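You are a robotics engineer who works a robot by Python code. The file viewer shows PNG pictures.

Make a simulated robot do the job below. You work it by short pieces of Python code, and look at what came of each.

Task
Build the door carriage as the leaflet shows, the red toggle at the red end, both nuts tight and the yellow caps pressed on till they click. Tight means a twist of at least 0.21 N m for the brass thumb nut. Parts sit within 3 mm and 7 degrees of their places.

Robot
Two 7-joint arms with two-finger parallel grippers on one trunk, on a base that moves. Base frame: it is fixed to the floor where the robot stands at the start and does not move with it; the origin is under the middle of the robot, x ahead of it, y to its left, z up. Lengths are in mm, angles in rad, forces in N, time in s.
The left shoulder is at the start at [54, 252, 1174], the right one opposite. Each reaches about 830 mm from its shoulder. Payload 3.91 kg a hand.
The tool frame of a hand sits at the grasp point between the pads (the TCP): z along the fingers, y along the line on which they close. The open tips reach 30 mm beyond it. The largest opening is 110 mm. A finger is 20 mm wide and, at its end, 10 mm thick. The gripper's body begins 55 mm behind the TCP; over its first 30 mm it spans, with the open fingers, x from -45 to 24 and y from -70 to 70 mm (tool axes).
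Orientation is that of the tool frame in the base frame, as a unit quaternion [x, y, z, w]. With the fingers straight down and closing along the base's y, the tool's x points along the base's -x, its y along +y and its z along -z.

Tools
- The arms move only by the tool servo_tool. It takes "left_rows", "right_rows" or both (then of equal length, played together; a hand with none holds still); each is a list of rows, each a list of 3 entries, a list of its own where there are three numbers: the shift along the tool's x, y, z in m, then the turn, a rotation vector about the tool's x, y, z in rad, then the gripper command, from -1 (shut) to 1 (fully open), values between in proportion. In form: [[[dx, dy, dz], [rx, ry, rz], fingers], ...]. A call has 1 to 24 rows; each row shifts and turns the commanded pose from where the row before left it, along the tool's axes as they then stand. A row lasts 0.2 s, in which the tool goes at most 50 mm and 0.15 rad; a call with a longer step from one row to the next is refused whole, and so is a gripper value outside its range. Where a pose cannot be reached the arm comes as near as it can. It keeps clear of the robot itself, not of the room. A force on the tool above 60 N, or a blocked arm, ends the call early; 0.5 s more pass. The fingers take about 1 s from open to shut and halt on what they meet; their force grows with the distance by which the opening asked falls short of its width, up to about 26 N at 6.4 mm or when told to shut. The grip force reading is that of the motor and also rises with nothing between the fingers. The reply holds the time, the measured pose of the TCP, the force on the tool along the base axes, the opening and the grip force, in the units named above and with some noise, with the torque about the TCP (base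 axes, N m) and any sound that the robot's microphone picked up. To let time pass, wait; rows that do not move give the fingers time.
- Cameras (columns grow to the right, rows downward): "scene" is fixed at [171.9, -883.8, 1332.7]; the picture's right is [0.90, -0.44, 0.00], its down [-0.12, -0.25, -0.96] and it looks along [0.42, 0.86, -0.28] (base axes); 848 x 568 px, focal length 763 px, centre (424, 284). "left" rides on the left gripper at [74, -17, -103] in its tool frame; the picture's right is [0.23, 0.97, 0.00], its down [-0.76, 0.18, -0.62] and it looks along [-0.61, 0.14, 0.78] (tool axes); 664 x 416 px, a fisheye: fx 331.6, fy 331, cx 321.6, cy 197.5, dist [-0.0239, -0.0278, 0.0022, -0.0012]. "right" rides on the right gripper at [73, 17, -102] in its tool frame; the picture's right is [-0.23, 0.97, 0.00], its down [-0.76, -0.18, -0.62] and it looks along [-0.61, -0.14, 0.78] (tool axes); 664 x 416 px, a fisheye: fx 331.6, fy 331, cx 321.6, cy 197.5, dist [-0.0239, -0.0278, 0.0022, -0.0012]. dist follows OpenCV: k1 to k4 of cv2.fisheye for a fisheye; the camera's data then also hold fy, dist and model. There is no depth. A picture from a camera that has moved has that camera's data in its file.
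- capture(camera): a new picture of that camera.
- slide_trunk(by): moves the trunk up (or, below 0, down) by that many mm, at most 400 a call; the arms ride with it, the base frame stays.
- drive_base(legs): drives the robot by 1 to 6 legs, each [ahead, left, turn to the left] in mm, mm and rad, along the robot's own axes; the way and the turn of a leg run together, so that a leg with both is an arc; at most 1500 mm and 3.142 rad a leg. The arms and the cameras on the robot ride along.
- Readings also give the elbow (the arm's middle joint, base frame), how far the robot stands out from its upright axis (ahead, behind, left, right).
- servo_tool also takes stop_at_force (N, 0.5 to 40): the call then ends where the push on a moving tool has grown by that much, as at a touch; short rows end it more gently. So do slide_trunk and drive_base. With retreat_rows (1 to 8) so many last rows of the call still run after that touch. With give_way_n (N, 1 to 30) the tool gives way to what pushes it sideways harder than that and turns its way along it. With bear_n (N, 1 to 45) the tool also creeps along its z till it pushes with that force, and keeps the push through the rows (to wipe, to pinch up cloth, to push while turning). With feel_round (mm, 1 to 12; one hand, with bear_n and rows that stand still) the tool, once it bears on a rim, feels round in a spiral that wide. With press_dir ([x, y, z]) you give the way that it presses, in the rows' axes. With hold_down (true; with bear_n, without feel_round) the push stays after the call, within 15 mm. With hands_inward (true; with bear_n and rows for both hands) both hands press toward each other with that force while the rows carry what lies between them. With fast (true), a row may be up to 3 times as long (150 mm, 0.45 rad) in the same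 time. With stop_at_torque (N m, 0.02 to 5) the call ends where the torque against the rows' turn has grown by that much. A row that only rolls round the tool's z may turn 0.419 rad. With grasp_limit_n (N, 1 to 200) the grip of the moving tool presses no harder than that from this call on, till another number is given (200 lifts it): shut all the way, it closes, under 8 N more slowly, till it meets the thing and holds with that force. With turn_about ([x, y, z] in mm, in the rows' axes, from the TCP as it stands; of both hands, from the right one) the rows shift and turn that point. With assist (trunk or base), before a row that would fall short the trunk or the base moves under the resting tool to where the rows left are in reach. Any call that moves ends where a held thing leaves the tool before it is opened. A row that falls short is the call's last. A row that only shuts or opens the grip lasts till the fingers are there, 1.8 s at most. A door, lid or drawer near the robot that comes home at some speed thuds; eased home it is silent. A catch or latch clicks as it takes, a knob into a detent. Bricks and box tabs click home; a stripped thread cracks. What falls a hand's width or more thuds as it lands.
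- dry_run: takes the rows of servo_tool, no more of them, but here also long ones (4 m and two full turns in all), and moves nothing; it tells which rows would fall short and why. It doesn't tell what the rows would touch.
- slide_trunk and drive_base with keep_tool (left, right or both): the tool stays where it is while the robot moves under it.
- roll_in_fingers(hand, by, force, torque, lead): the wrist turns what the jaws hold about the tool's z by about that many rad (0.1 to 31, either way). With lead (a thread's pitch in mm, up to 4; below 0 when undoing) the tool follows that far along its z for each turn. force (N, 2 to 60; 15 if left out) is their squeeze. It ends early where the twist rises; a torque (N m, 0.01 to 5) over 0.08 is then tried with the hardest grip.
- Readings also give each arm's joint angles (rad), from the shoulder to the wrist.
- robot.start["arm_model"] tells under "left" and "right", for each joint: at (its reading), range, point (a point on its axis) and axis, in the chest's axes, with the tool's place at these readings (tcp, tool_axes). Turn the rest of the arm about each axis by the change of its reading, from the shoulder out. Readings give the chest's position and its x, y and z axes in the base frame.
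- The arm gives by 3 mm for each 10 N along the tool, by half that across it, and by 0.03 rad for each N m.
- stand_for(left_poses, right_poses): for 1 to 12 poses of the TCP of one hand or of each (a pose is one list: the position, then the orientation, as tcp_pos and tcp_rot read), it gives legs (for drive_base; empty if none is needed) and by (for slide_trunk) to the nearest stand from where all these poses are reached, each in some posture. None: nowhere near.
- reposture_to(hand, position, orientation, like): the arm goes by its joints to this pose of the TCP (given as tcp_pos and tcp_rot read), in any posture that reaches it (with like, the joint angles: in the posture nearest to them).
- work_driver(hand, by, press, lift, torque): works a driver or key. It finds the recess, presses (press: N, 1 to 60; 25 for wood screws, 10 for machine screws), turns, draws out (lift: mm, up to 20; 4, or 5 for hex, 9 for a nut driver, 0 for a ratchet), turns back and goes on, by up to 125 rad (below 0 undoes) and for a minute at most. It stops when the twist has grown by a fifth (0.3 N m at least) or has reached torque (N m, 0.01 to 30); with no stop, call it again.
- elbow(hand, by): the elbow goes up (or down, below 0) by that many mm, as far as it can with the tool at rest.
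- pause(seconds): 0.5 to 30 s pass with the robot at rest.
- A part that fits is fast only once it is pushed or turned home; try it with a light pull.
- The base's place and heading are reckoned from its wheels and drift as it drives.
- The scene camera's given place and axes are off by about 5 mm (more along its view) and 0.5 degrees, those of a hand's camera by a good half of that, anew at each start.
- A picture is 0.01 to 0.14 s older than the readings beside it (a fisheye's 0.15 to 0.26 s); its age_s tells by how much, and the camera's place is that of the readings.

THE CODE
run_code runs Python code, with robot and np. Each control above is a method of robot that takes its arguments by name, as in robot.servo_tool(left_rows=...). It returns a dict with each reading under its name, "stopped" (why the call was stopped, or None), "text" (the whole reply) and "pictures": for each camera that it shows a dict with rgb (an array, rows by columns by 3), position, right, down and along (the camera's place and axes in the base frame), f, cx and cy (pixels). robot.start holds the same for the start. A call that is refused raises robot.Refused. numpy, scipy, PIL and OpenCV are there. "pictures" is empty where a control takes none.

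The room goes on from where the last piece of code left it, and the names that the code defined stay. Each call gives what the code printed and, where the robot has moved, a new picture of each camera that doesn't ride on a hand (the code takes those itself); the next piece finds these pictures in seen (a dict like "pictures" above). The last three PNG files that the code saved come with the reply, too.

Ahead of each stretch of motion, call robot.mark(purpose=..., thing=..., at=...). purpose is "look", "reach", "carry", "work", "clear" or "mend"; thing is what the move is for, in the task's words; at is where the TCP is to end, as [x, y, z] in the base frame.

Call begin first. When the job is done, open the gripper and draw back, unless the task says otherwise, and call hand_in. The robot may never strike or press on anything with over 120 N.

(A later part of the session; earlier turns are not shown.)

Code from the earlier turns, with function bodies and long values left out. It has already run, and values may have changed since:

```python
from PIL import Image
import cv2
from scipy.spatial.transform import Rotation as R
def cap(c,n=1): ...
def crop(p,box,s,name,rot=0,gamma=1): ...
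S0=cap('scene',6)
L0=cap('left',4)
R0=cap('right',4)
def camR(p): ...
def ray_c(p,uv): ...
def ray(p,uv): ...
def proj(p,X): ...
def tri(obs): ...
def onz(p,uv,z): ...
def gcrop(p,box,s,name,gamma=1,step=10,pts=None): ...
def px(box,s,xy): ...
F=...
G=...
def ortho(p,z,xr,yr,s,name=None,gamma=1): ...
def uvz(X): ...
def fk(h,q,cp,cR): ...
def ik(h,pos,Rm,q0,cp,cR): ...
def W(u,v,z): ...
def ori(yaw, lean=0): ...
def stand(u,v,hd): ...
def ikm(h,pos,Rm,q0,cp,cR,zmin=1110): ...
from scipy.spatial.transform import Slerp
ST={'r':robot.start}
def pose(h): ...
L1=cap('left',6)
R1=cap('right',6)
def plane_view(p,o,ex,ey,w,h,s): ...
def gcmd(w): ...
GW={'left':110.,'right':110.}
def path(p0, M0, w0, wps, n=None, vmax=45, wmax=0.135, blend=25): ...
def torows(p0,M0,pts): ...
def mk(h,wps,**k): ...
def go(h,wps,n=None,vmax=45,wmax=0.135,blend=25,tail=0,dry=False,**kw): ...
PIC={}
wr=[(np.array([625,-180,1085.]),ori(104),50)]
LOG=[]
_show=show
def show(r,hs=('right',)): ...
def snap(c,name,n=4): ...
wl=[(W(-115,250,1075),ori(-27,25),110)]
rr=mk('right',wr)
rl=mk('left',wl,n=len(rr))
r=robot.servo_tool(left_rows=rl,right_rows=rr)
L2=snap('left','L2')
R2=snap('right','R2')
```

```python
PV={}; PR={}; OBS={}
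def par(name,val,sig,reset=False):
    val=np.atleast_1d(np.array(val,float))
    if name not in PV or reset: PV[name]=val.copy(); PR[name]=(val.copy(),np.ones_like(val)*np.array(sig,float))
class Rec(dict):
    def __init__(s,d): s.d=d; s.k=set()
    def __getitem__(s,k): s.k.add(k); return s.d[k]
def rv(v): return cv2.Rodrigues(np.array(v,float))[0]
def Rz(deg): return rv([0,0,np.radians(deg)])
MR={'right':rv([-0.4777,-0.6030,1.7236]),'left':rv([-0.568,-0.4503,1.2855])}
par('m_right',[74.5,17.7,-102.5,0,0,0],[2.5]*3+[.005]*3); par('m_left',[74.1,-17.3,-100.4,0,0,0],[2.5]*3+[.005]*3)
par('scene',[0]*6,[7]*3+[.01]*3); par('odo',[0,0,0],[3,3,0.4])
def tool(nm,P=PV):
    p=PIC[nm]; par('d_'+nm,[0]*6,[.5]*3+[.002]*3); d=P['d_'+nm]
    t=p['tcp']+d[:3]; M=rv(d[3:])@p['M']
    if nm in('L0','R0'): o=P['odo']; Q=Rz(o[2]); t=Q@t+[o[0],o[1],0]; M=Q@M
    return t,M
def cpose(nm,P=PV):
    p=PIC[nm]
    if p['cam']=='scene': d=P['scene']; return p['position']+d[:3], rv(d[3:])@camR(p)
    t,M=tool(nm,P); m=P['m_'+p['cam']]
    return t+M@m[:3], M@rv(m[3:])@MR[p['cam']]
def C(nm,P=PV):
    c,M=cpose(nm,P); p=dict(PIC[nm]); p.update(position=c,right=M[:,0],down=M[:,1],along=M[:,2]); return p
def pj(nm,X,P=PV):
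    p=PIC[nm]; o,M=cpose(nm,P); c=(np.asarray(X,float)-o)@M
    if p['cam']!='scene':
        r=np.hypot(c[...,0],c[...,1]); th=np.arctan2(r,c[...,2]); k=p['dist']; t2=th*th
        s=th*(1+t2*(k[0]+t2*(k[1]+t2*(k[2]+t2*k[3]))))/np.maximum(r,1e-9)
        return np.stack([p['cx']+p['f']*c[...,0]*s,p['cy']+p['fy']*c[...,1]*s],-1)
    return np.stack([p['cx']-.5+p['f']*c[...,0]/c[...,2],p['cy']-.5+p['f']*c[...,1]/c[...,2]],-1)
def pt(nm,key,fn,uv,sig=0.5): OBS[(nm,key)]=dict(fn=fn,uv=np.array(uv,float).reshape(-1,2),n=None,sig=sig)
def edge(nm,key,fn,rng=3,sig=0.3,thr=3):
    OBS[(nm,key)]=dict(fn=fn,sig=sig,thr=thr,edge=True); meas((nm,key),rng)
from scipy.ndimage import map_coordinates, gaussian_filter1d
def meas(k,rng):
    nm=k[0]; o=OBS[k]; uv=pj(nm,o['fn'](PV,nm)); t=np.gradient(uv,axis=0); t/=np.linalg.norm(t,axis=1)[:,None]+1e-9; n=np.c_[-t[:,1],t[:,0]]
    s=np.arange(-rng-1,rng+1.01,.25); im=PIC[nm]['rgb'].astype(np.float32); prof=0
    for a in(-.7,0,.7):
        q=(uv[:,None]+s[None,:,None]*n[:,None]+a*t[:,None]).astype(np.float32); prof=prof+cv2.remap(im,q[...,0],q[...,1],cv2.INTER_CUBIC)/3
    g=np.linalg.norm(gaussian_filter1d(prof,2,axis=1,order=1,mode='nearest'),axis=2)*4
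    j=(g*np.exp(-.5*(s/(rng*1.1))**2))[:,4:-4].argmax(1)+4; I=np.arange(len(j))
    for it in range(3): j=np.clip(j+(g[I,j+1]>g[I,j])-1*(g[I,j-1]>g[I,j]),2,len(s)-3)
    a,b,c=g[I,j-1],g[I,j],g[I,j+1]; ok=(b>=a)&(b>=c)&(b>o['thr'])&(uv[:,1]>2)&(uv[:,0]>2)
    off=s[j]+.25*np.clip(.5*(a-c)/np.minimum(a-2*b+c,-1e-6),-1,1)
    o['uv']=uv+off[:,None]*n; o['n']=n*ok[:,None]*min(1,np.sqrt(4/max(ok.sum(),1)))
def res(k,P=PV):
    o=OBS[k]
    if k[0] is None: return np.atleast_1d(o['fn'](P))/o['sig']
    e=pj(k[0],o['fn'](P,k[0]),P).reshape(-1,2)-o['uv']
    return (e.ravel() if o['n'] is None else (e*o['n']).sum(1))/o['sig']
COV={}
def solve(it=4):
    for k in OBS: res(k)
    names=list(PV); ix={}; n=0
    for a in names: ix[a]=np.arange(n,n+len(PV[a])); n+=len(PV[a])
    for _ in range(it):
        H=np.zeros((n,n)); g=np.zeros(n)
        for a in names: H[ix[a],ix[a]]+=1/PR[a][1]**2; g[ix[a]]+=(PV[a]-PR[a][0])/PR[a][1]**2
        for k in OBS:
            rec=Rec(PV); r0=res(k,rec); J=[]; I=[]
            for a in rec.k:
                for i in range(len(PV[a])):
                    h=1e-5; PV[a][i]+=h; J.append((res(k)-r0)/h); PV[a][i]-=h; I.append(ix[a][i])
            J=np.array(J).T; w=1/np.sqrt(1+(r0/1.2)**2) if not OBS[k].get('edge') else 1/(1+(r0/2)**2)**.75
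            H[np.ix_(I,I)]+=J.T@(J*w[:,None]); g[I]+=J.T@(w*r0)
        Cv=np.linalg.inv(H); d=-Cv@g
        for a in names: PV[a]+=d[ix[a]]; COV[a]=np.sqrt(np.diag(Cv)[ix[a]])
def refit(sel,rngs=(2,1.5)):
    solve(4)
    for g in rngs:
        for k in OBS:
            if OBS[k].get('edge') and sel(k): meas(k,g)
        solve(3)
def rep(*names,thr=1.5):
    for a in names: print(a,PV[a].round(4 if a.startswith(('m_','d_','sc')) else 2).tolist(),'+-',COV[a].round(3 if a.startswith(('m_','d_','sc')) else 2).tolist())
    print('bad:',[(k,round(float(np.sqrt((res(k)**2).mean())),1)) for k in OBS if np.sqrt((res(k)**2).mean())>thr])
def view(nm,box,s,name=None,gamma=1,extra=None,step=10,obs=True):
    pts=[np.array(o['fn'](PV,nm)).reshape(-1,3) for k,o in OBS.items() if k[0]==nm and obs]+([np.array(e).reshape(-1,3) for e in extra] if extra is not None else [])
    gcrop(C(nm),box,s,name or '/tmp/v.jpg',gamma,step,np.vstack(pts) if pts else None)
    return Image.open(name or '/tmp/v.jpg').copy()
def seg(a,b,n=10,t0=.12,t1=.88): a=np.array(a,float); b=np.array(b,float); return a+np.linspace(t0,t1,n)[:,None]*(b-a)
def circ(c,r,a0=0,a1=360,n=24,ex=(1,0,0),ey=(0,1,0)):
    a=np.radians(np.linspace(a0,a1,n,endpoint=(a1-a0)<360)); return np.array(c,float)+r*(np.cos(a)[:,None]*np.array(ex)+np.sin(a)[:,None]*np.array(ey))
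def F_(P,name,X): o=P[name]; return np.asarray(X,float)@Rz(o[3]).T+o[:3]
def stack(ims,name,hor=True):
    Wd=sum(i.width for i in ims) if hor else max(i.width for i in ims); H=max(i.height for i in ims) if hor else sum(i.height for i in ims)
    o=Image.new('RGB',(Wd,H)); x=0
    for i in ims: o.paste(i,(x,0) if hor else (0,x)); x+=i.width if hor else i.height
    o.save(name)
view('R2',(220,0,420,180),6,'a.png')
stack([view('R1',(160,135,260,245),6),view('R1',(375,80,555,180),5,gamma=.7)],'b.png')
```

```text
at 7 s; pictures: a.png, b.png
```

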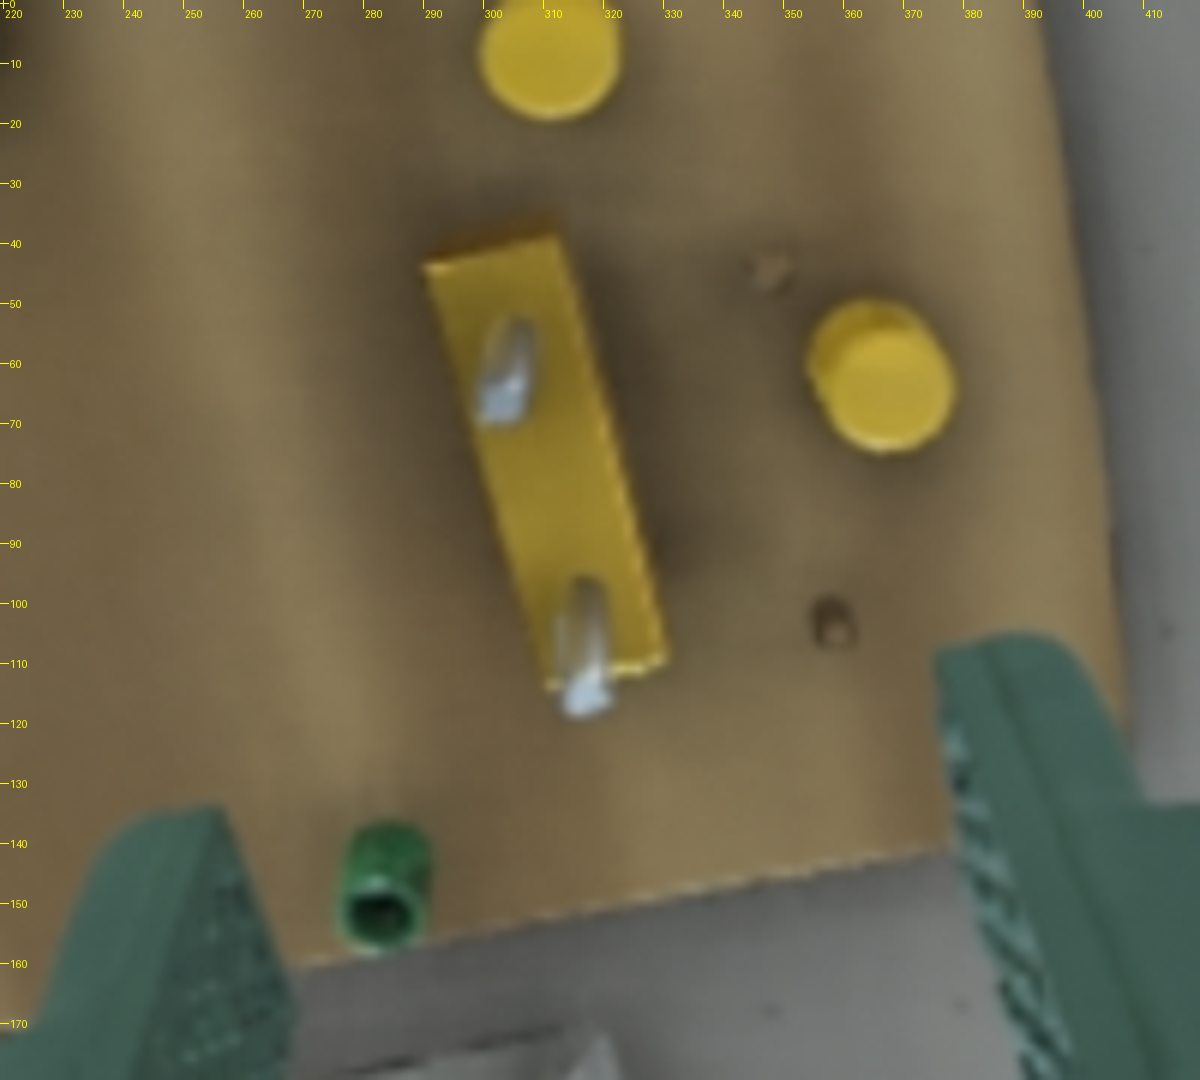

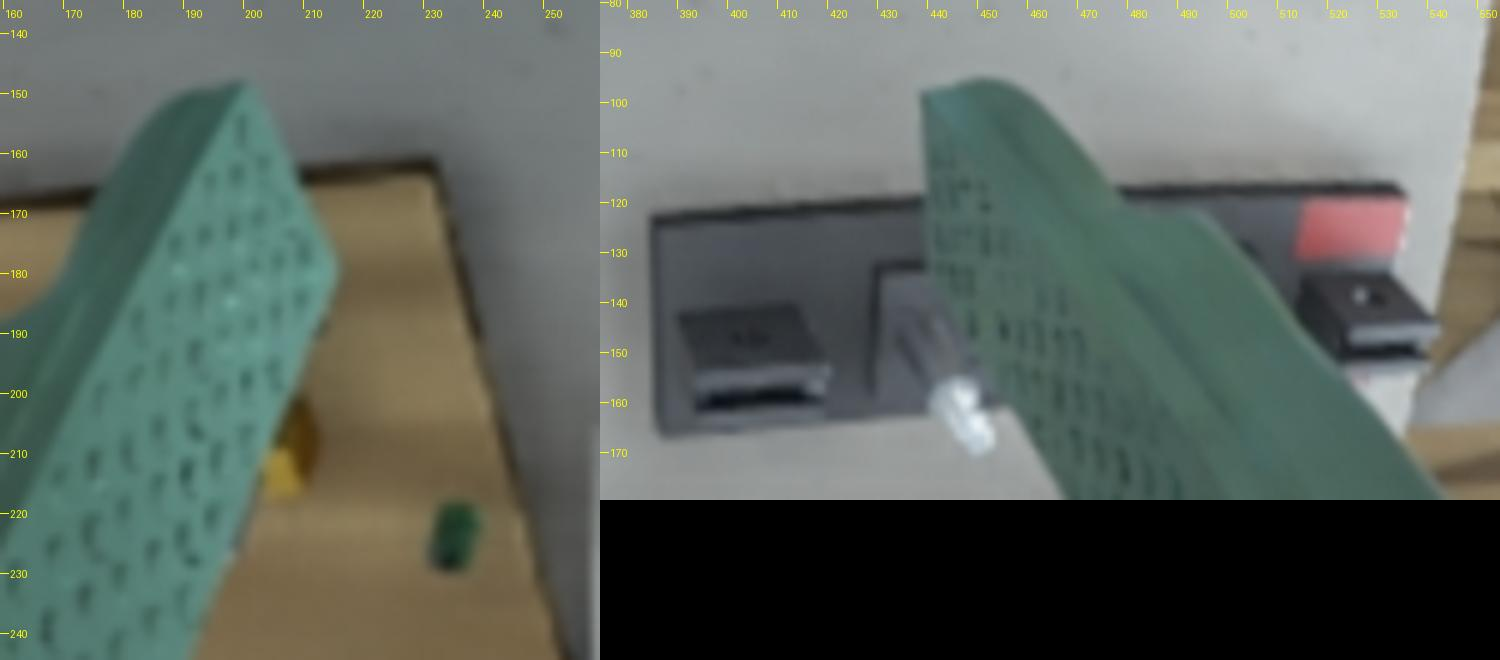

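```python
par('fing',[8.5,30,0],[3,.5,.5])
def fing(sx,sy): 
    def f(P,nm):
        t,M=tool(nm,P); a=P['fing']; return t+M@np.array([sx*a[0],sy*(PIC[nm]['w']/2+a[2]),a[1]])
    return f
b2=((220,0),6); b1=((160,135),6); b1b=((375-120,80),5)
pt('R2','f+-',fing(1,-1),px(*b2,(221,804)),.7); pt('R2','f--',fing(-1,-1),px(*b2,(298,1010)),1); pt('R2','f++',fing(1,1),px(*b2,(932,652)),.7)
pt('R1','f+-',fing(1,-1),px(*b1,(247,80)),.7); pt('R1','f--',fing(-1,-1),px(*b1,(340,267)),1); pt('R1','f++',fing(1,1),px(*b1b,(920,91)),.7)
par('blk',[635,-177,956,13.5],[20,20,20,5]); par('blkD',[8,28,17,30,26],[3,3,3,3,3])
par('base',[454,207,930.5,16.3],[20,20,20,5]); par('baseD',[34,120,48,64],[3,3,3,5]); par('clD',[10,100,17,34],[3,3,3,3])
def B(sx,sy,fr='blk'): return lambda P,nm:F_(P,fr,[sx*P['blkD'][0],sy*P['blkD'][1],0])
def BP(sy,fr='blk'): return lambda P,nm:F_(P,fr,[0,sy*P['blkD'][2],P['blkD'][3]])
def BC(sx,sy): return lambda P,nm:F_(P,'base',[sx*P['baseD'][0],sy*P['baseD'][1],0])
def STD(sy): return lambda P,nm:F_(P,'base',[0,sy*P['baseD'][2],P['baseD'][3]])
def CL(e,sx,sy,top=1): return lambda P,nm:F_(P,'base',[sx*P['clD'][0],e*P['clD'][1]+sy*P['clD'][2],P['clD'][3]*top])
def FP(name,init): par(name,init,30); return lambda P,nm:P[name]
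par('plate',[732.6,-288.5,947,13.2],[20,20,20,5])
def PH(k,s): return lambda P,nm:F_(P,'plate',[0,s*P[k][2],0])
fn={'bp1':BP(1),'bp2':BP(-1),'cap1':FP('cap1',[594,-186,948]),'cap2':FP('cap2',[635,-227,948]),'spA':FP('spA',[670,-311,950]),'spB':FP('spB',[658,-111,950]),
'h1':PH('baseD',1),'h2':PH('blkD',1),'h3':PH('blkD',-1),'h4':PH('baseD',-1),'nut2':FP('nut2',[786,-372,948]),'blk_fl':B(-1,1),'blk_fr':B(-1,-1),
'st1':STD(1),'st2':STD(-1),'fl':BC(-1,1),'fr':BC(-1,-1),'br':BC(1,-1),'bl':BC(1,1),'clR_fl':CL(-1,-1,1),'clL_fl':CL(1,-1,1),'clL_fr':CL(1,-1,-1),'nut1':FP('nut1',[786,-226,948]),'bc':FP('bc',[551,-120,931]),'blk_bl':B(1,1),'blk_br':B(1,-1)}
for k,(a,b) in F.items(): pt('S0',k,fn[k],px((450,260),5,a),1.5 if k=='spB' else .4); pt('L0',k,fn[k],px((0,80),6,b))
for k,(a,b) in G.items(): pt('S0',k,fn[k],px((210,275),9,a)); pt('L0',k,fn[k],px((270,10),6,b),.7)
pt('L0','bl',fn['bl'],px((270,10),6,(1286,444))); pt('L0','bc',fn['bc'],px((0,80),6,(717,37))); pt('S0','bc',fn['bc'],(428.7,407),.7); pt('S0','nut1',fn['nut1'],px((450,260),5,(947,661)),.4)
for k,a in dict(blk_br=(421,262),blk_fr=(559,231),blk_fl=(669,664),blk_bl=(546,692),bp2=(501,404),bp1=(586,696),cap1=(889,390),cap2=(550,52),spB=(381,912)).items(): pt('R2',k,fn[k],px(*b2,a))
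pt('R2','nut1',fn['nut1'],px((0,0),2.4,(290,81)))
for k,a in dict(bc=(433,173),spB=(450,557),blk_fl=(293,449),blk_bl=(303,495)).items(): pt('R1',k,fn[k],px(*b1,a),.7)
for k,a in dict(fr=(653,223),br=(660,438),fl=(1409,198),st2=(980,442),clR_fl=(829,365),clL_fl=(1439,324),clL_fr=(1349,327)).items(): pt('R1',k,fn[k],px(*b1b,a),.7)
for k,a in dict(fl=(612,293),bl=(707,375),st1=(516,496)).items(): pt('L2',k,fn[k],px((0,0),2.4,a),1)
solve(8); rep('m_right','m_left','scene','odo','fing','blk','blkD','base','baseD','clD','plate','cap1','cap2','spA','spB','nut1','nut2','d_R2','d_R1')
```

```text
m_right [69.4218, 17.338, -101.8388, -0.001, -0.0019, 0.0015] +- [0.691, 0.532, 1.003, 0.003, 0.003, 0.002]
m_left [73.122, -19.6677, -101.6945, 0.0011, 0.0015, 0.0028] +- [1.739, 1.73, 1.41, 0.003, 0.003, 0.003]
scene [-10.5084, -2.237, 3.6121, 0.0006, -0.001, -0.0045] +- [3.712, 2.854, 4.377, 0.003, 0.004, 0.003]
odo [-0.34, -0.92, -0.17] +- [1.43, 1.97, 0.22]
fing [9.65, 30.08, 1.34] +- [0.25, 0.49, 0.34]
blk [629.97, -180.47, 960.18, 14.1] +- [0.58, 0.7, 1.37, 0.33]
blkD [7.78, 28.27, 16.95, 29.48, 26.0] +- [0.17, 0.22, 0.19, 0.45, 3.0]
base [451.23, 200.84, 935.03, 16.25] +- [1.1, 1.21, 1.41, 0.19]
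baseD [33.11, 119.59, 47.89, 63.85] +- [0.3, 0.49, 0.31, 0.61]
clD [8.47, 97.53, 17.33, 33.54] +- [0.44, 0.58, 0.46, 0.64]
plate [727.26, -292.26, 950.79, 13.14] +- [1.03, 1.03, 1.55, 0.52]
cap1 [589.63, -189.42, 952.17] +- [0.67, 0.78, 1.38]
cap2 [630.35, -230.63, 952.53] +- [0.69, 0.8, 1.44]
spA [665.41, -314.7, 953.7] +- [1.11, 1.22, 1.59]
spB [653.27, -115.17, 953.3] +- [0.72, 0.87, 1.48]
nut1 [781.76, -229.48, 951.6] +- [1.41, 1.01, 1.85]
nut2 [780.93, -376.18, 952.09] +- [1.57, 1.43, 1.79]
d_R2 [0.2454, 0.2514, -0.1844, 0.0007, 0.0001, -0.0001] +- [0.481, 0.481, 0.484, 0.002, 0.002, 0.002]
d_R1 [-0.1665, -0.1208, 0.0803, -0.0002, 0.0008, -0.0003] +- [0.483, 0.478, 0.484, 0.002, 0.002, 0.002]
bad: [(('R2', 'f+-'), 2.2), (('R2', 'f--'), 1.7), (('R2', 'f++'), 2.7)]
at 7 s; pictures: none, as the robot has not moved
```

```python
def fing(sx,sy): 
    def f(P,nm):
        par('w_'+nm,0,.6); t,M=tool(nm,P); a=P['fing']; return t+M@np.array([sx*a[0],sy*((PIC[nm]['w']+P['w_'+nm][0])/2+a[2]),a[1]])
    return f
for nm in('R1','R2'):
    for k,s in {'f+-':(1,-1),'f--':(-1,-1),'f++':(1,1)}.items(): OBS[(nm,k)]['fn']=fing(*s)
wr=[(np.array([630,-180.5,1020.]),ori(104.1),36)]
rr=mk('right',wr,n=5); rl=[[[0,0,0],[0,0,0],-1]]*5
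robot.mark(purpose='reach',thing='brass block',at=[630,-180,977])
r=robot.servo_tool(left_rows=rl,right_rows=rr); GW['right']=36; GW['left']=0
show(r,('left','right'))
L3=snap('left','L3'); R3=snap('right','R3')
view('R3',(220,0,430,200),5,'a.png',extra=[fn[k](PV,0) for k in fn])
view('L3',(110,90,380,240),5,'b.png',extra=[fn[k](PV,0) for k in fn],gamma=.7)
```

```text
t 8.6 stopped: None
left [279.1, 418.4, 1073.9] yaw/lean/roll [-26.82  24.88   0.23] F [0.5, -0.4, 1.0] M [0.03, 0.02, 0.02] w 0.1 g 20.0
  q [1.812, 1.457, -1.11, 2.433, -1.412, 1.349, -3.007] elb [-54.8, 597.6, 1173.4]
right [630.8, -179.5, 1020.8] yaw/lean/roll [104.06  -0.02  -0.16] F [0.7, -0.9, 0.4] M [0.02, -0.02, 0.02] w 37.1 g 0.0
  q [1.92, 1.236, -1.395, 1.864, 1.588, -1.696, -0.794] elb [445.2, -425.7, 1170.2]
   ["left joints allow a turn about the tool's z of: [0.0, -5.934]", "right joints allow a turn about the tool's z of: [3.665, -2.094]"]
L3 cam in tool [  75.114  -17.333 -100.161] [-0.5684, -0.4505, 1.2853] fk-tcp [-0.254 -0.224 -0.547]
R3 cam in tool [  72.013   16.091 -101.221] [-0.4765, -0.5999, 1.7242] fk-tcp [ 0.535  0.587 -0.713]
at 9 s; pictures: scene, a.png, b.png
```

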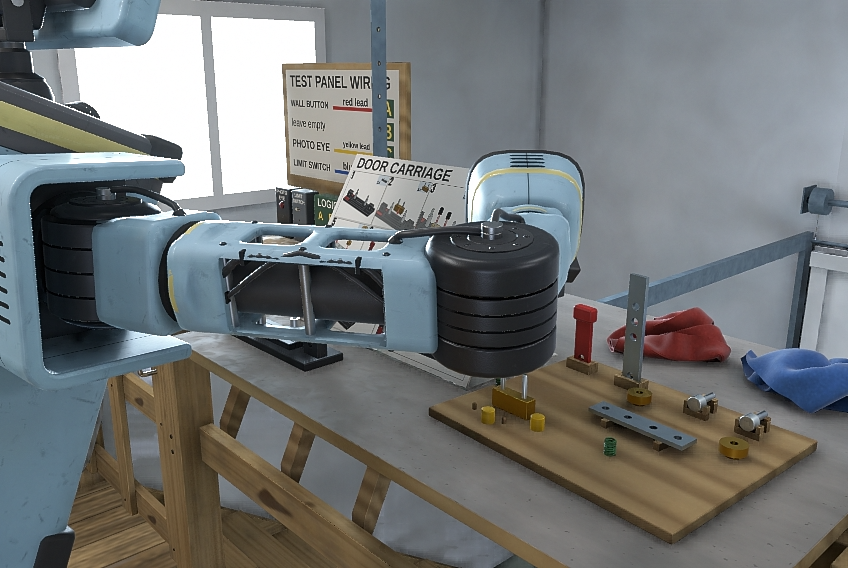

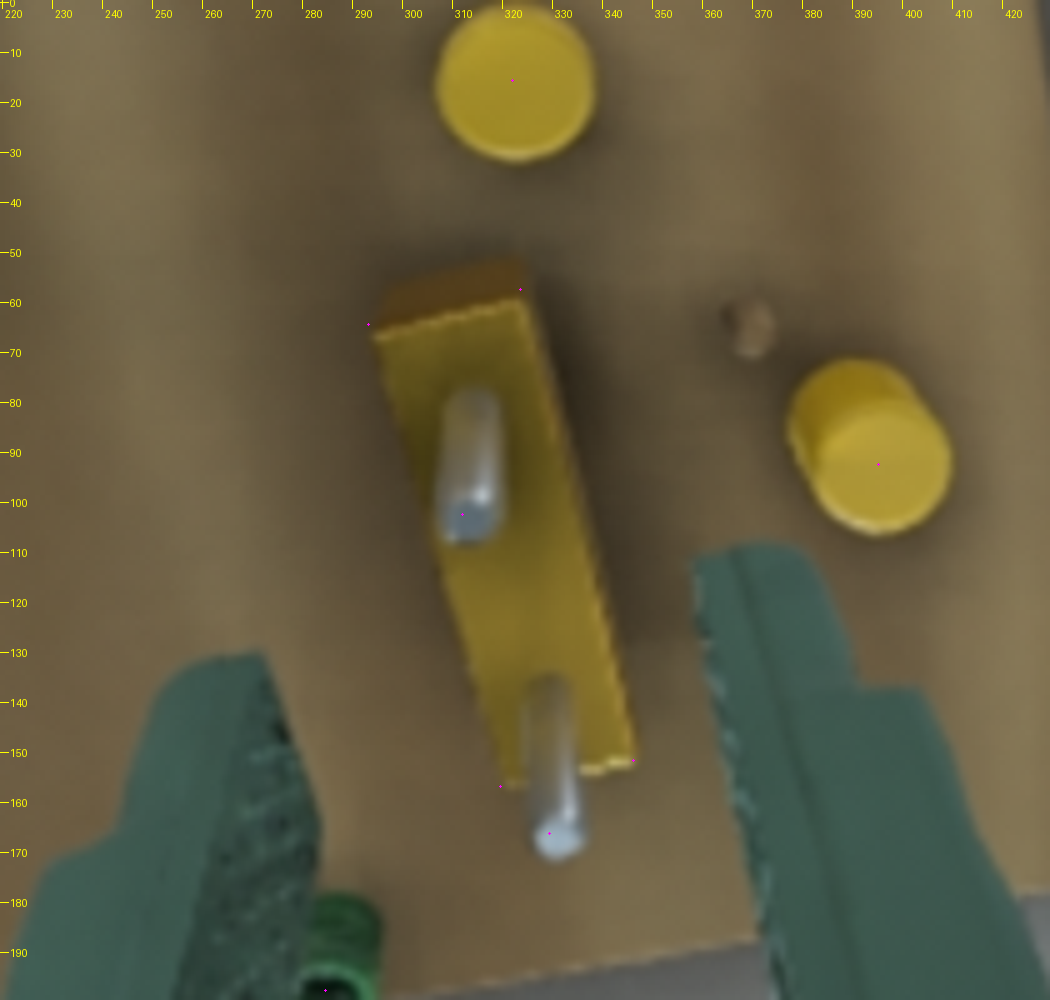

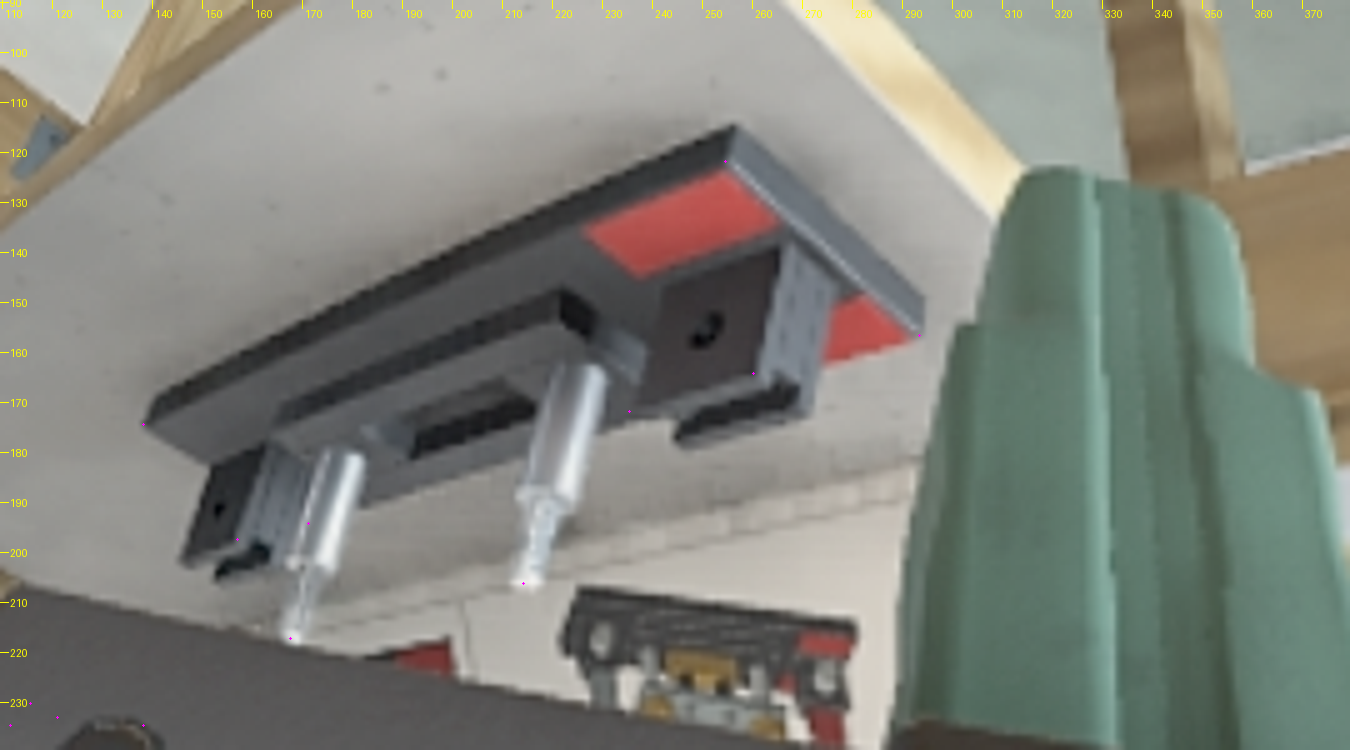

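```python
for l in LOG: print(l['chest position'],l['chest axes'][0],l['robot x, y, heading'])
def tool(nm,P=PV):
    p=PIC[nm]; par('d_'+nm,[0]*6,[.8]*3+[.003]*3); d=P['d_'+nm]
    t=p['tcp']+d[:3]; M=rv(d[3:])@p['M']
    if nm in('L0','R0'): o=P['odo']; Q=Rz(o[2]); t=Q@t+[o[0],o[1],0]; M=Q@M
    return t,M
for k in PR:
    if k.startswith('d_'): PR[k]=(PR[k][0],np.array([.8]*3+[.003]*3))
for k in [k for k in OBS if k[0]=='L2']: del OBS[k]
b3=((220,0),5); bl=((110,90),5)
for k,a in dict(blk_br=(371,334),blk_fr=(524,297),blk_fl=(637,767),blk_bl=(503,790),bp2=(468,521),bp1=(560,838),cap1=(881,467),cap2=(516,83)).items(): pt('R3',k,fn[k],px(*b3,a))
pt('R3','f+-',fing(1,-1),px(*b3,(265,652)),.7); pt('R3','f--',fing(-1,-1),px(*b3,(324,824)),1); pt('R3','f++',fing(1,1),px(*b3,(690,556)),.7)
for k,a in dict(fl=(729,164),bl=(922,337),fr=(144,424),st1=(526,581),st2=(292,638),clL_fl=(758,373)).items(): pt('L3',k,fn[k],px(*bl,a),.5)
par('capD',[8,18],[2,3])
for nm in('R2','R3'):
    edge(nm,'cap1e',lambda P,nm:circ(P['cap1'],P['capD'][0],50,220),3); edge(nm,'cap2e',lambda P,nm:circ(P['cap2'],P['capD'][0],0,200),3)
refit(lambda k:True); rep('m_right','fing','blk','blkD','base','baseD','clD','cap1','cap2','capD','d_R2','d_R3','w_R1','w_R2','w_R3')
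print(tool('R3')[0]-tool('R2')[0], R.from_matrix(tool('R3')[1]@tool('R2')[1].T).as_rotvec(), R.from_matrix(ori(104.1)@PIC['R2']['M'].T).as_rotvec())
```

```text
[88.8, 30.8, 1180.9] [0.8495, 0.3538, -0.3914] [58.1, 17.0, 0.392]
[88.8, 31.0, 1180.9] [0.8495, 0.3537, -0.3914] [58.1, 17.0, 0.392]
m_right [68.891, 16.81, -100.8876, -0.0032, -0.0025, 0.0012] +- [0.722, 0.486, 1.073, 0.003, 0.003, 0.002]
fing [9.52, 30.0, 0.92] +- [0.2, 0.49, 0.3]
blk [629.77, -179.56, 959.8, 14.27] +- [0.59, 0.75, 1.29, 0.25]
blkD [7.79, 28.08, 16.92, 29.15, 26.0] +- [0.11, 0.18, 0.15, 0.38, 3.0]
base [451.5, 201.33, 934.81, 16.18] +- [1.13, 1.2, 1.4, 0.17]
baseD [33.05, 119.58, 47.87, 63.44] +- [0.26, 0.44, 0.29, 0.48]
clD [8.45, 97.68, 17.41, 33.24] +- [0.39, 0.44, 0.34, 0.48]
cap1 [589.53, -188.53, 951.61] +- [0.63, 0.76, 1.29]
cap2 [630.2, -229.48, 951.84] +- [0.63, 0.78, 1.36]
capD [7.87, 18.0] +- [0.09, 3.0]
d_R2 [0.2565, 0.5453, -0.1705, 0.0008, 0.0005, 0.0008] +- [0.579, 0.585, 0.627, 0.003, 0.003, 0.002]
d_R3 [0.29, -0.0611, -0.2456, 0.0, 0.0007, -0.0012] +- [0.573, 0.586, 0.603, 0.003, 0.003, 0.002]
w_R1 [-0.4] +- [0.52]
w_R2 [1.51] +- [0.46]
w_R3 [-0.46] +- [0.45]
bad: [(('L0', 'blk_fl'), 1.7)]
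[  7.233   1.094 -63.675] [ 0.005 -0.002 -0.   ] [0.006 0.001 0.002]
at 9 s; pictures: none, as the robot has not moved
```

```python
EST={h:[*tool(n),0.3] for h,n in(('right','R3'),('left','L3'))}
CH={'right':['R3',np.zeros(3),np.eye(3),0.],'left':['L3',np.zeros(3),np.eye(3),0.]}
def reading(h,r=None):
    r=r or ST['r']; return np.array(r[h+'_tcp_pos'],float),R.from_quat(r[h+'_tcp_rot']).as_matrix()
def pose(h): return EST[h][0].copy(),EST[h][1].copy()
def eul(M): return (R.from_matrix(M@np.diag([-1.,1,-1])).as_euler('ZYX',degrees=True)*[1,-1,1]).round(2)
def show(r,hs=('right',)):
    ST['r']=r; LOG.append({k:v for k,v in r.items() if k!='pictures'})
    ex=[l for l in r['text'].split('\n') if not l.startswith(('left_','right_','time_s','trunk travel','robot x','stands out','chest ','left joints allow','right joints allow'))]
    print('t',r['time_s'],'stopped:',r['stopped'],ex,r['chest position'],r['robot x, y, heading'])
    for h in hs: print(' ',h,r[h+'_tcp_pos'],eul(reading(h,r)[1]),'F',r[h+'_force'],'M',r[h+'_moment'],'w',r[h+'_width'],'g',r[h+'_grip_force'],'q',np.round(r[h+'_joint angles'],2).tolist())
def upd(h,rows,free):
    pm,Mm=reading(h)
    if not free: EST[h]=[pm,Mm,.6]; CH[h][0]=None; return
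    p,M,v=EST[h]; dp=np.zeros(3); dM=np.eye(3)
    for a,b,_ in rows: dp=dp+dM@np.array(a)*1000; dM=dM@rv(b)
    L=np.linalg.norm(dp)+200*R.from_matrix(dM).magnitude(); q=min(.15+.004*L,.6)**2 if L>0 else 0
    c=CH[h]; c[1]=c[1]+c[2]@dp; c[2]=c[2]@dM; c[3]+=q
    p=p+M@dp; M=M@dM; v+=q; K=v/(v+.6) if L>3 else 0; er=R.from_matrix(Mm@M.T).as_rotvec()
    print('   reading-predicted',(pm-p).round(1),er.round(4))
    if np.linalg.norm(pm-p)>4 or np.linalg.norm(er)>.02: EST[h]=[pm,Mm,.6]; CH[h][0]=None; print('   !! off'); return
    EST[h]=[p+K*(pm-p),rv(K*er)@M,v*(1-K)]
def run(rows,**kw):
    r=robot.servo_tool(**{h+'_rows':v for h,v in rows.items()},**kw); show(r,tuple(rows))
    for h,v in rows.items():
        GW[h]=(v[-1][2]+1)*55; upd(h,v,r['stopped'] is None and not({'bear_n','give_way_n'}&set(kw)))
    return r
def still(w,n=1): return [[[0,0,0],[0,0,0],gcmd(w)]]*n
def go(h,wps,n=None,vmax=45,wmax=0.135,blend=25,tail=0,grip=None,pre=None,dry=False,**kw):
    w0=GW[h]
    if pre is not None: GW[h]=pre
    rows=mk(h,wps,n=n,vmax=vmax,wmax=wmax,blend=blend); GW[h]=w0
    if pre is not None: rows=still(pre)+rows
    if grip is not None: rows+=still(grip)
    rows+=[[[0,0,0],[0,0,0],rows[-1][2]]]*tail
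    if dry: print(len(rows),robot.dry_run(**{h+'_rows':rows})['text']); return
    return run({h:rows},**kw)
def snap(c,name,n=4):
    p=cap(c,n); p['cam']=c; PIC[name]=p
    if c!='scene':
        p['tcp'],p['M']=reading(c); p['w']=ST['r'][c+'_width']; tool(name)
        PV['d_'+name][:]=np.r_[EST[c][0]-p['tcp'],R.from_matrix(EST[c][1]@p['M'].T).as_rotvec()]
        prev,dp,dM,q=CH[c]
        if prev:
            def f(P,prev=prev,dp=dp,dM=dM):
                t0,M0=tool(prev,P); t1,M1=tool(name,P)
                return np.r_[t1-t0-M0@dp,200*cv2.Rodrigues(M1@(M0@dM).T)[0].ravel()]
            OBS[(None,'ch'+name)]=dict(fn=f,sig=np.sqrt(q+.1**2))
            if q<.03: PR['d_'+name]=(np.zeros(6),PR['d_'+name][1]*4)
        CH[c]=[name,np.zeros(3),np.eye(3),0.]
    return p
def adopt(name): h=PIC[name]['cam']; EST[h]=[*tool(name),.04]; print('est',EST[h][0].round(2),eul(EST[h][1]))
def chain(a,b,dp,dM,s):
    OBS[(None,'ch'+b)]=dict(fn=lambda P:np.r_[tool(b,P)[0]-tool(a,P)[0]-tool(a,P)[1]@dp,200*cv2.Rodrigues(tool(b,P)[1]@(tool(a,P)[1]@dM).T)[0].ravel()],sig=s)
M2=PIC['R2']['M']; chain('R2','R3',M2.T@(np.array([630,-180.5,1020.])-PIC['R2']['tcp']),M2.T@ori(104.1),.4)
solve(3); adopt('R3'); rep('blk')
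b=PV['blk']; g=np.array([b[0],b[1],b[2]+18.5])
robot.mark(purpose='reach',thing='brass block',at=g.tolist())
r=go('right',[(g,ori(90+b[3]),30)],vmax=20,grip=0)
G0=pose('right'); snap('right','R4')
view('R4',(220,40,440,270),4,'a.png',extra=[fn[k](PV,0) for k in fn])
```

```text
est [ 631.08 -179.56 1020.32] [104.04   0.02  -0.09]
blk [629.74, -179.5, 959.49, 14.3] +- [0.58, 0.75, 1.26, 0.25]
bad: [(('L0', 'blk_fl'), 1.7)]
t 10.1 stopped: None [] [89.0, 30.1, 1181.2] [58.1, 17.0, 0.392]
  right [630.1, -180.0, 976.9] [104.54   0.5    0.1 ] F [-1.0, 0.3, 1.3] M [-0.05, 0.01, 0.02] w 15.5 g 26.0 q [1.87, 1.25, -1.46, 1.87, 1.55, -1.58, -0.81]
   reading-predicted [ 0.4 -0.5 -1.1] [0.008 0.004 0.004]
at 10 s; pictures: scene, a.png
```

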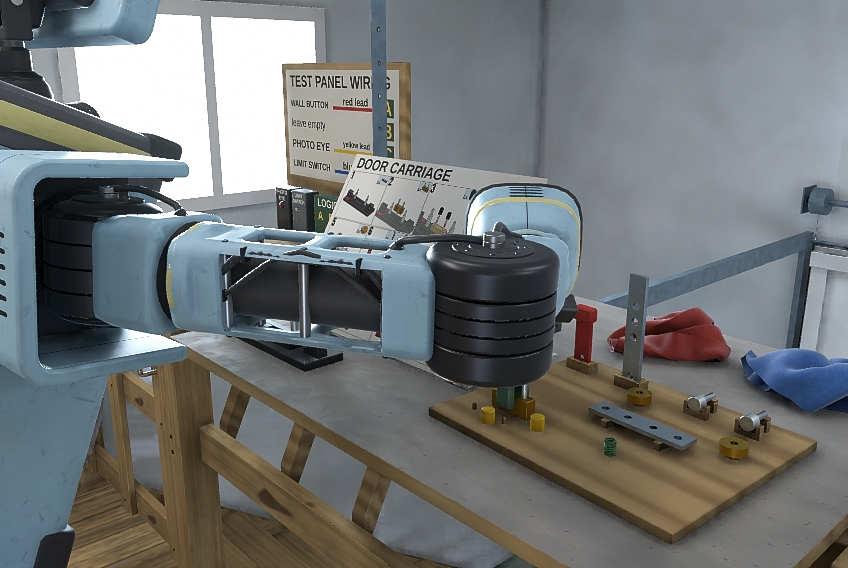

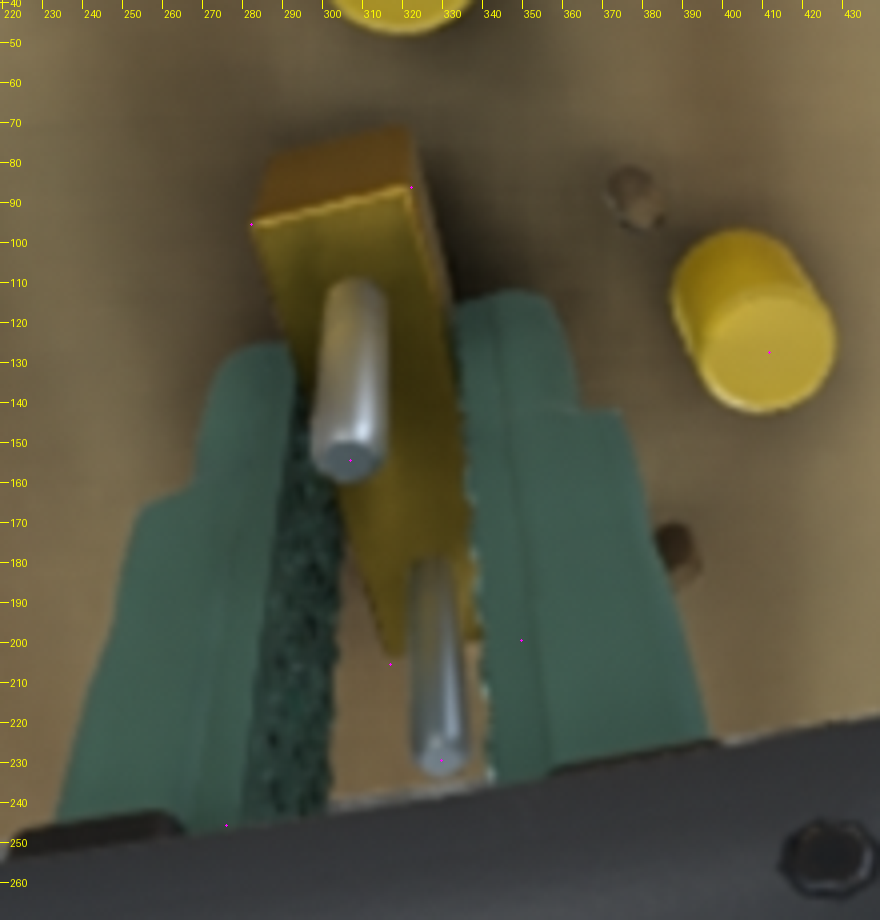

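```python
def H_(P,nm,name,X):
    # held part: local axes = (u,v,up) of a hand at yaw 90; nm may be a picture of any camera taken with right picture TW[nm]
    t,M=tool(TW.get(nm,nm),P); o=P[name]; return (np.asarray(X,float)@(rv(o[3:])@HM.get(name,ori(90).T)).T+o[:3])@M.T+t
TW={}; HM={}
def hold(name,X,Mw=None,sig=(1.5,.6,1.5,.015,.01,.01)):
    t,M=pose('right'); par(name,np.r_[M.T@(np.array(X)-t),0,0,0],sig,True)
    if Mw is not None: HM[name]=M.T@Mw
hold('hblk',PV['blk'][:3])
b4=((220,40),4)
def HB(sx,sy,z=0): return lambda P,nm:H_(P,nm,'hblk',[sx*P['blkD'][0],sy*P['blkD'][1],-z*P['blkD'][4]])
def HBP(sy): return lambda P,nm:H_(P,nm,'hblk',[0,sy*P['blkD'][2],P['blkD'][3]])
for k,(f,a) in dict(a=(HB(1,-1),(251,224)),b=(HB(-1,-1),(408,186)),c=(HB(1,1),(388,660)),d=(HBP(-1),(349,461)),e=(HBP(1),(440,760)),f=(HB(1,-1,1),(270,154)),g=(HB(-1,-1,1),(405,123)),h=(fn['cap1'],(767,349))).items(): pt('R4',k,f,px(*b4,a),.7 if k in'fg' else .5)
edge('R4','cap1e',lambda P,nm:circ(P['cap1'],P['capD'][0],50,220),3)
refit(lambda k:k[0]=='R4'); rep('hblk','blkD','blk','d_R4'); adopt('R4')
p0,M0=pose('right'); bs=PV['base']; tgt=np.array([bs[0],bs[1],1052.])
wps=[(p0+[0,0,75],M0,0),(tgt+[15,-45,15],ori(90+bs[3]),0),(tgt,ori(90+bs[3]),0)]
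go('right',wps,dry=True)
robot.mark(purpose='carry',thing='brass block',at=[bs[0],bs[1],978])
r=go('right',wps)
snap('right','R5'); snap('left','L5'); TW['L5']='R5'
view('R5',(200,0,440,240),5,'a.png',extra=[fn[k](PV,0) for k in fn],gamma=.7)
```

```text
hblk [-0.05, -0.19, 18.59, 0.0, 0.01, 0.0] +- [0.51, 0.21, 0.9, 0.01, 0.01, 0.0]
blkD [7.76, 28.1, 16.96, 29.46, 22.12] +- [0.09, 0.16, 0.13, 0.32, 0.97]
blk [629.85, -179.73, 959.18, 14.36] +- [0.48, 0.65, 1.02, 0.25]
d_R4 [-0.3541, 0.3845, 0.6821, -0.0043, -0.0019, -0.0023] +- [0.481, 0.488, 0.496, 0.002, 0.002, 0.002]
bad: [(('L0', 'blk_fl'), 1.6)]
est [ 629.75 -179.62  977.58] [104.41   0.24   0.05]
13 every row is in reach
t 13.2 stopped: None [] [89.0, 29.9, 1181.6] [58.1, 16.9, 0.392]
  right [452.5, 200.0, 1052.0] [105.85   0.16  -0.02] F [-0.6, 0.0, -1.4] M [-0.04, 0.03, -0.02] w 15.4 g 26.1 q [2.04, 0.18, -1.45, 1.68, 1.66, -1.69, 0.05]
   reading-predicted [ 1.3 -1.6  0. ] [ 0.003  0.    -0.006]
at 13 s; pictures: scene, a.png
```

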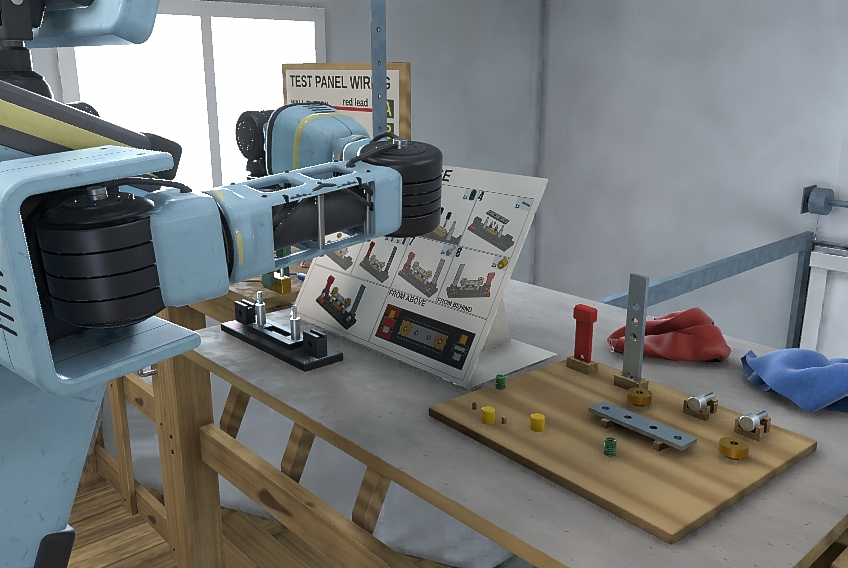

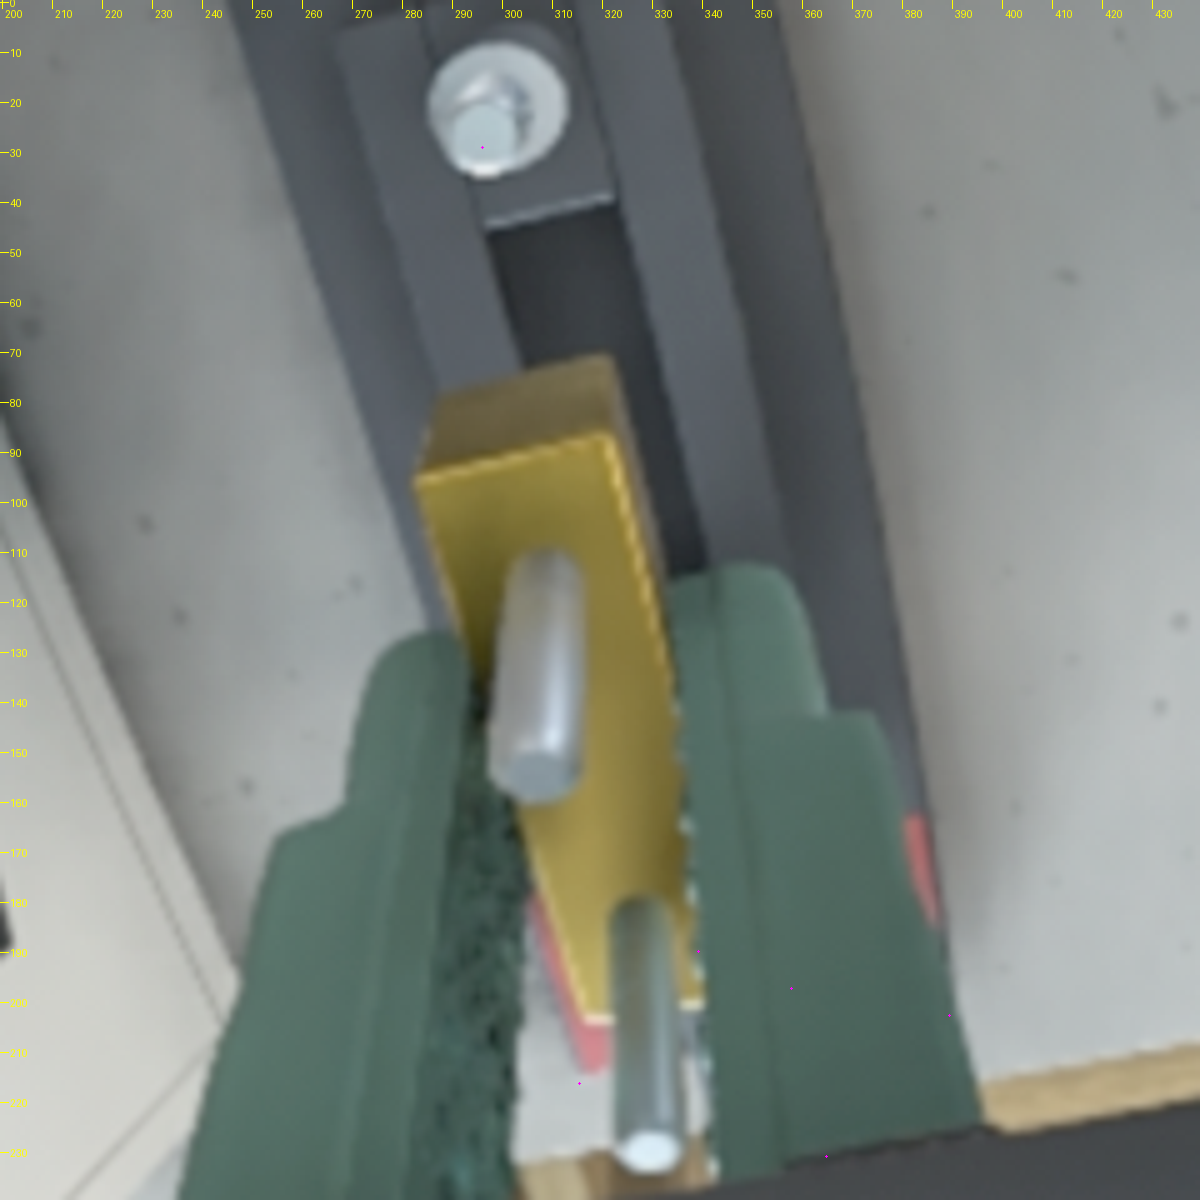

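```python
par('pkD',[8.5,29,8,10,20,62],[2,2,3,3,3,3]) # pocket hw, hl, rim h, base thick, rim outer hw, hl
par('postD',[7.3,45,3.5],[2,4,1])
def BS(a,b,n=12,t0=.08,t1=.92): return lambda P,nm:F_(P,'base',seg(a(P),b(P),n,t0,t1))
def bside(sx,z=0,t0=.05,t1=.95,n=24): return BS(lambda P:[sx*P['baseD'][0],-P['baseD'][1],-z*P['pkD'][3]],lambda P:[sx*P['baseD'][0],P['baseD'][1],-z*P['pkD'][3]],n,t0,t1)
def bend(sy,z=0,t0=.1,t1=.9): return BS(lambda P:[-P['baseD'][0],sy*P['baseD'][1],-z*P['pkD'][3]],lambda P:[P['baseD'][0],sy*P['baseD'][1],-z*P['pkD'][3]],12,t0,t1)
def pside(sx,t0=.08,t1=.92): return BS(lambda P:[sx*P['pkD'][0],-P['pkD'][1],P['pkD'][2]],lambda P:[sx*P['pkD'][0],P['pkD'][1],P['pkD'][2]],12,t0,t1)
def PC(sx,sy): return lambda P,nm:F_(P,'base',[sx*P['pkD'][0],sy*P['pkD'][1],P['pkD'][2]])
def post(sy,a0,a1): return lambda P,nm:F_(P,'base',circ([0,sy*P['baseD'][2],P['postD'][1]],P['postD'][0],a0,a1))
def PS(sy): return lambda P,nm:F_(P,'base',[0,sy*P['baseD'][2],P['postD'][1]])
def sil(a,b,r,side,n=8):
    def f(P,nm):
        A,B_=a(P,nm),b(P,nm); w=np.cross(B_-A,A-cpose(nm,P)[0]); w/=np.linalg.norm(w); return seg(A,B_,n,0,1)+side*r(P)*w
    return f
b5=((200,0),5)
pt('R5','st2',fn['st2'],px(*b5,(484,134))); pt('R5','bl',fn['bl'],px(*b5,(585,1076)),.8)
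pt('R5','p+-',PC(1,-1),px(*b5,(483,228)),.8); pt('R5','p--',PC(-1,-1),px(*b5,(616,196)),.8)
for k,a in {(-1,-1):(570,228),(1,-1):(570,317),(-1,1):(895,230),(1,1):(893,318)}.items(): pt('L0','p%d%d'%k,PC(*k),px((270,10),6,a),.7)
pt('L3','ps1',PS(1),px(*bl,(548,497))); pt('L3','ps2',PS(-1),px(*bl,(311,566))); pt('L0','ps2',PS(-1),px((270,10),6,(484,322)));pt('L0','ps1',PS(1),px((270,10),6,(1050,328)))
pt('S0','ps1',PS(1),px((210,275),9,(454,262)));pt('S0','ps2',PS(-1),px((210,275),9,(765,392)))
pt('L3','flb',lambda P,nm:F_(P,'base',[-P['baseD'][0],P['baseD'][1],-P['pkD'][3]]),px(*bl,(735,124)))
pt('L3','rim',lambda P,nm:F_(P,'base',[-P['pkD'][4],P['pkD'][5],P['pkD'][2]]),px(*bl,(558,320)));pt('L3','rim0',lambda P,nm:F_(P,'base',[-P['pkD'][4],P['pkD'][5],0]),px(*bl,(565,288)))
pt('L0','rim',lambda P,nm:F_(P,'base',[-P['pkD'][4],P['pkD'][5],P['pkD'][2]]),px((270,10),6,(1058,184)),.7)
for k,(f,a) in dict(a=(HB(1,-1),(414,482)),b=(HB(-1,-1),(609,433)),c=(HB(1,1),(584,1025)),d=(HBP(-1),(537,775)),e=(HBP(1),(650,1151)),f=(HB(1,-1,1),(437,396)),g=(HB(-1,-1,1),(611,351))).items(): pt('R5',k,f,px(*b5,a))
solve(4)
edge('R5','s+',bside(1,0,.3,.5),3); edge('R5','s-',bside(-1,0,.3,.85),3); edge('R5','p-',pside(-1,.08,.8),2); edge('R5','p+',pside(1,.05,.28),2); edge('R5','post',post(-1,130,350),2)
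edge('L0','s-',bside(-1,1),2); edge('L0','s+',bside(1,0),2); edge('L0','e-',bend(-1),2); edge('L0','p-',pside(-1),2); edge('L0','p+',pside(1),2)
edge('L3','s-b',bside(-1,1),2); edge('L3','e+b',bend(1,1),2); edge('L3','e-',bend(-1,0,.05,.4),2)
edge('S0','s-b',bside(-1,1),2); edge('S0','e-b',bend(-1,1),2)
edge('R1','s-b',bside(-1,1,.03,.3,12),2);edge('R1','s-b2',bside(-1,1,.62,.97,12),2); edge('R1','e-b',bend(-1,1),2); edge('R1','s+',bside(1,0,.03,.25,10),2)
for sy in(1,-1):
    for sd in(1,-1): edge('L3','po%d%d'%(sy,sd),sil(lambda P,nm,sy=sy:F_(P,'base',[0,sy*P['baseD'][2],11]),lambda P,nm,sy=sy:F_(P,'base',[0,sy*P['baseD'][2],24]),lambda P:P['postD'][0],sd),2)
refit(lambda k:True); rep('m_right','hblk','blkD','base','baseD','pkD','postD','clD','d_R5'); adopt('R5')
def inbase(X): o=PV['base']; return ((np.asarray(X)-o[:3])@Rz(o[3])).round(2)
print(inbase([HB(sx,sy,1)(PV,'R5') for sx in(1,-1) for sy in(1,-1)]))
stack([view('L3',(130,105,300,230),5,gamma=.7),view('R5',(230,0,400,125),5,gamma=.7)],'a.png')
```

```text
m_right [68.6309, 16.5595, -100.7918, -0.0046, -0.0015, 0.001] +- [0.562, 0.355, 0.831, 0.002, 0.002, 0.002]
hblk [-0.07, -0.21, 18.72, 0.0, 0.01, 0.0] +- [0.49, 0.19, 0.88, 0.0, 0.01, 0.0]
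blkD [7.75, 27.99, 16.97, 29.41, 21.82] +- [0.07, 0.14, 0.12, 0.29, 0.7]
base [451.61, 200.87, 935.46, 16.24] +- [0.58, 0.67, 1.05, 0.1]
baseD [33.53, 119.93, 48.24, 63.12] +- [0.12, 0.28, 0.18, 0.41]
pkD [8.81, 29.45, 11.25, 10.5, 19.5, 60.16] +- [0.07, 0.31, 0.46, 0.31, 0.52, 0.58]
postD [6.65, 42.61, 3.5] +- [0.08, 0.4, 1.0]
clD [8.47, 97.81, 17.59, 33.15] +- [0.34, 0.37, 0.33, 0.45]
d_R5 [-0.046, 1.2691, -0.2589, -0.0002, -0.0001, 0.0019] +- [0.552, 0.523, 0.565, 0.002, 0.002, 0.002]
bad: [(('L0', 'blk_fl'), 1.7), (('R5', 'bl'), 1.5), (('L3', 'rim0'), 2.3), (('L3', 'po-11'), 1.8)]
est [ 452.45  201.27 1051.74] [105.96   0.15  -0.03]
[[  9.19  28.12  75.68]
 [  8.82 -27.86  75.89]
 [ -6.32  28.22  75.6 ]
 [ -6.69 -27.76  75.81]]
at 13 s; pictures: a.png
```

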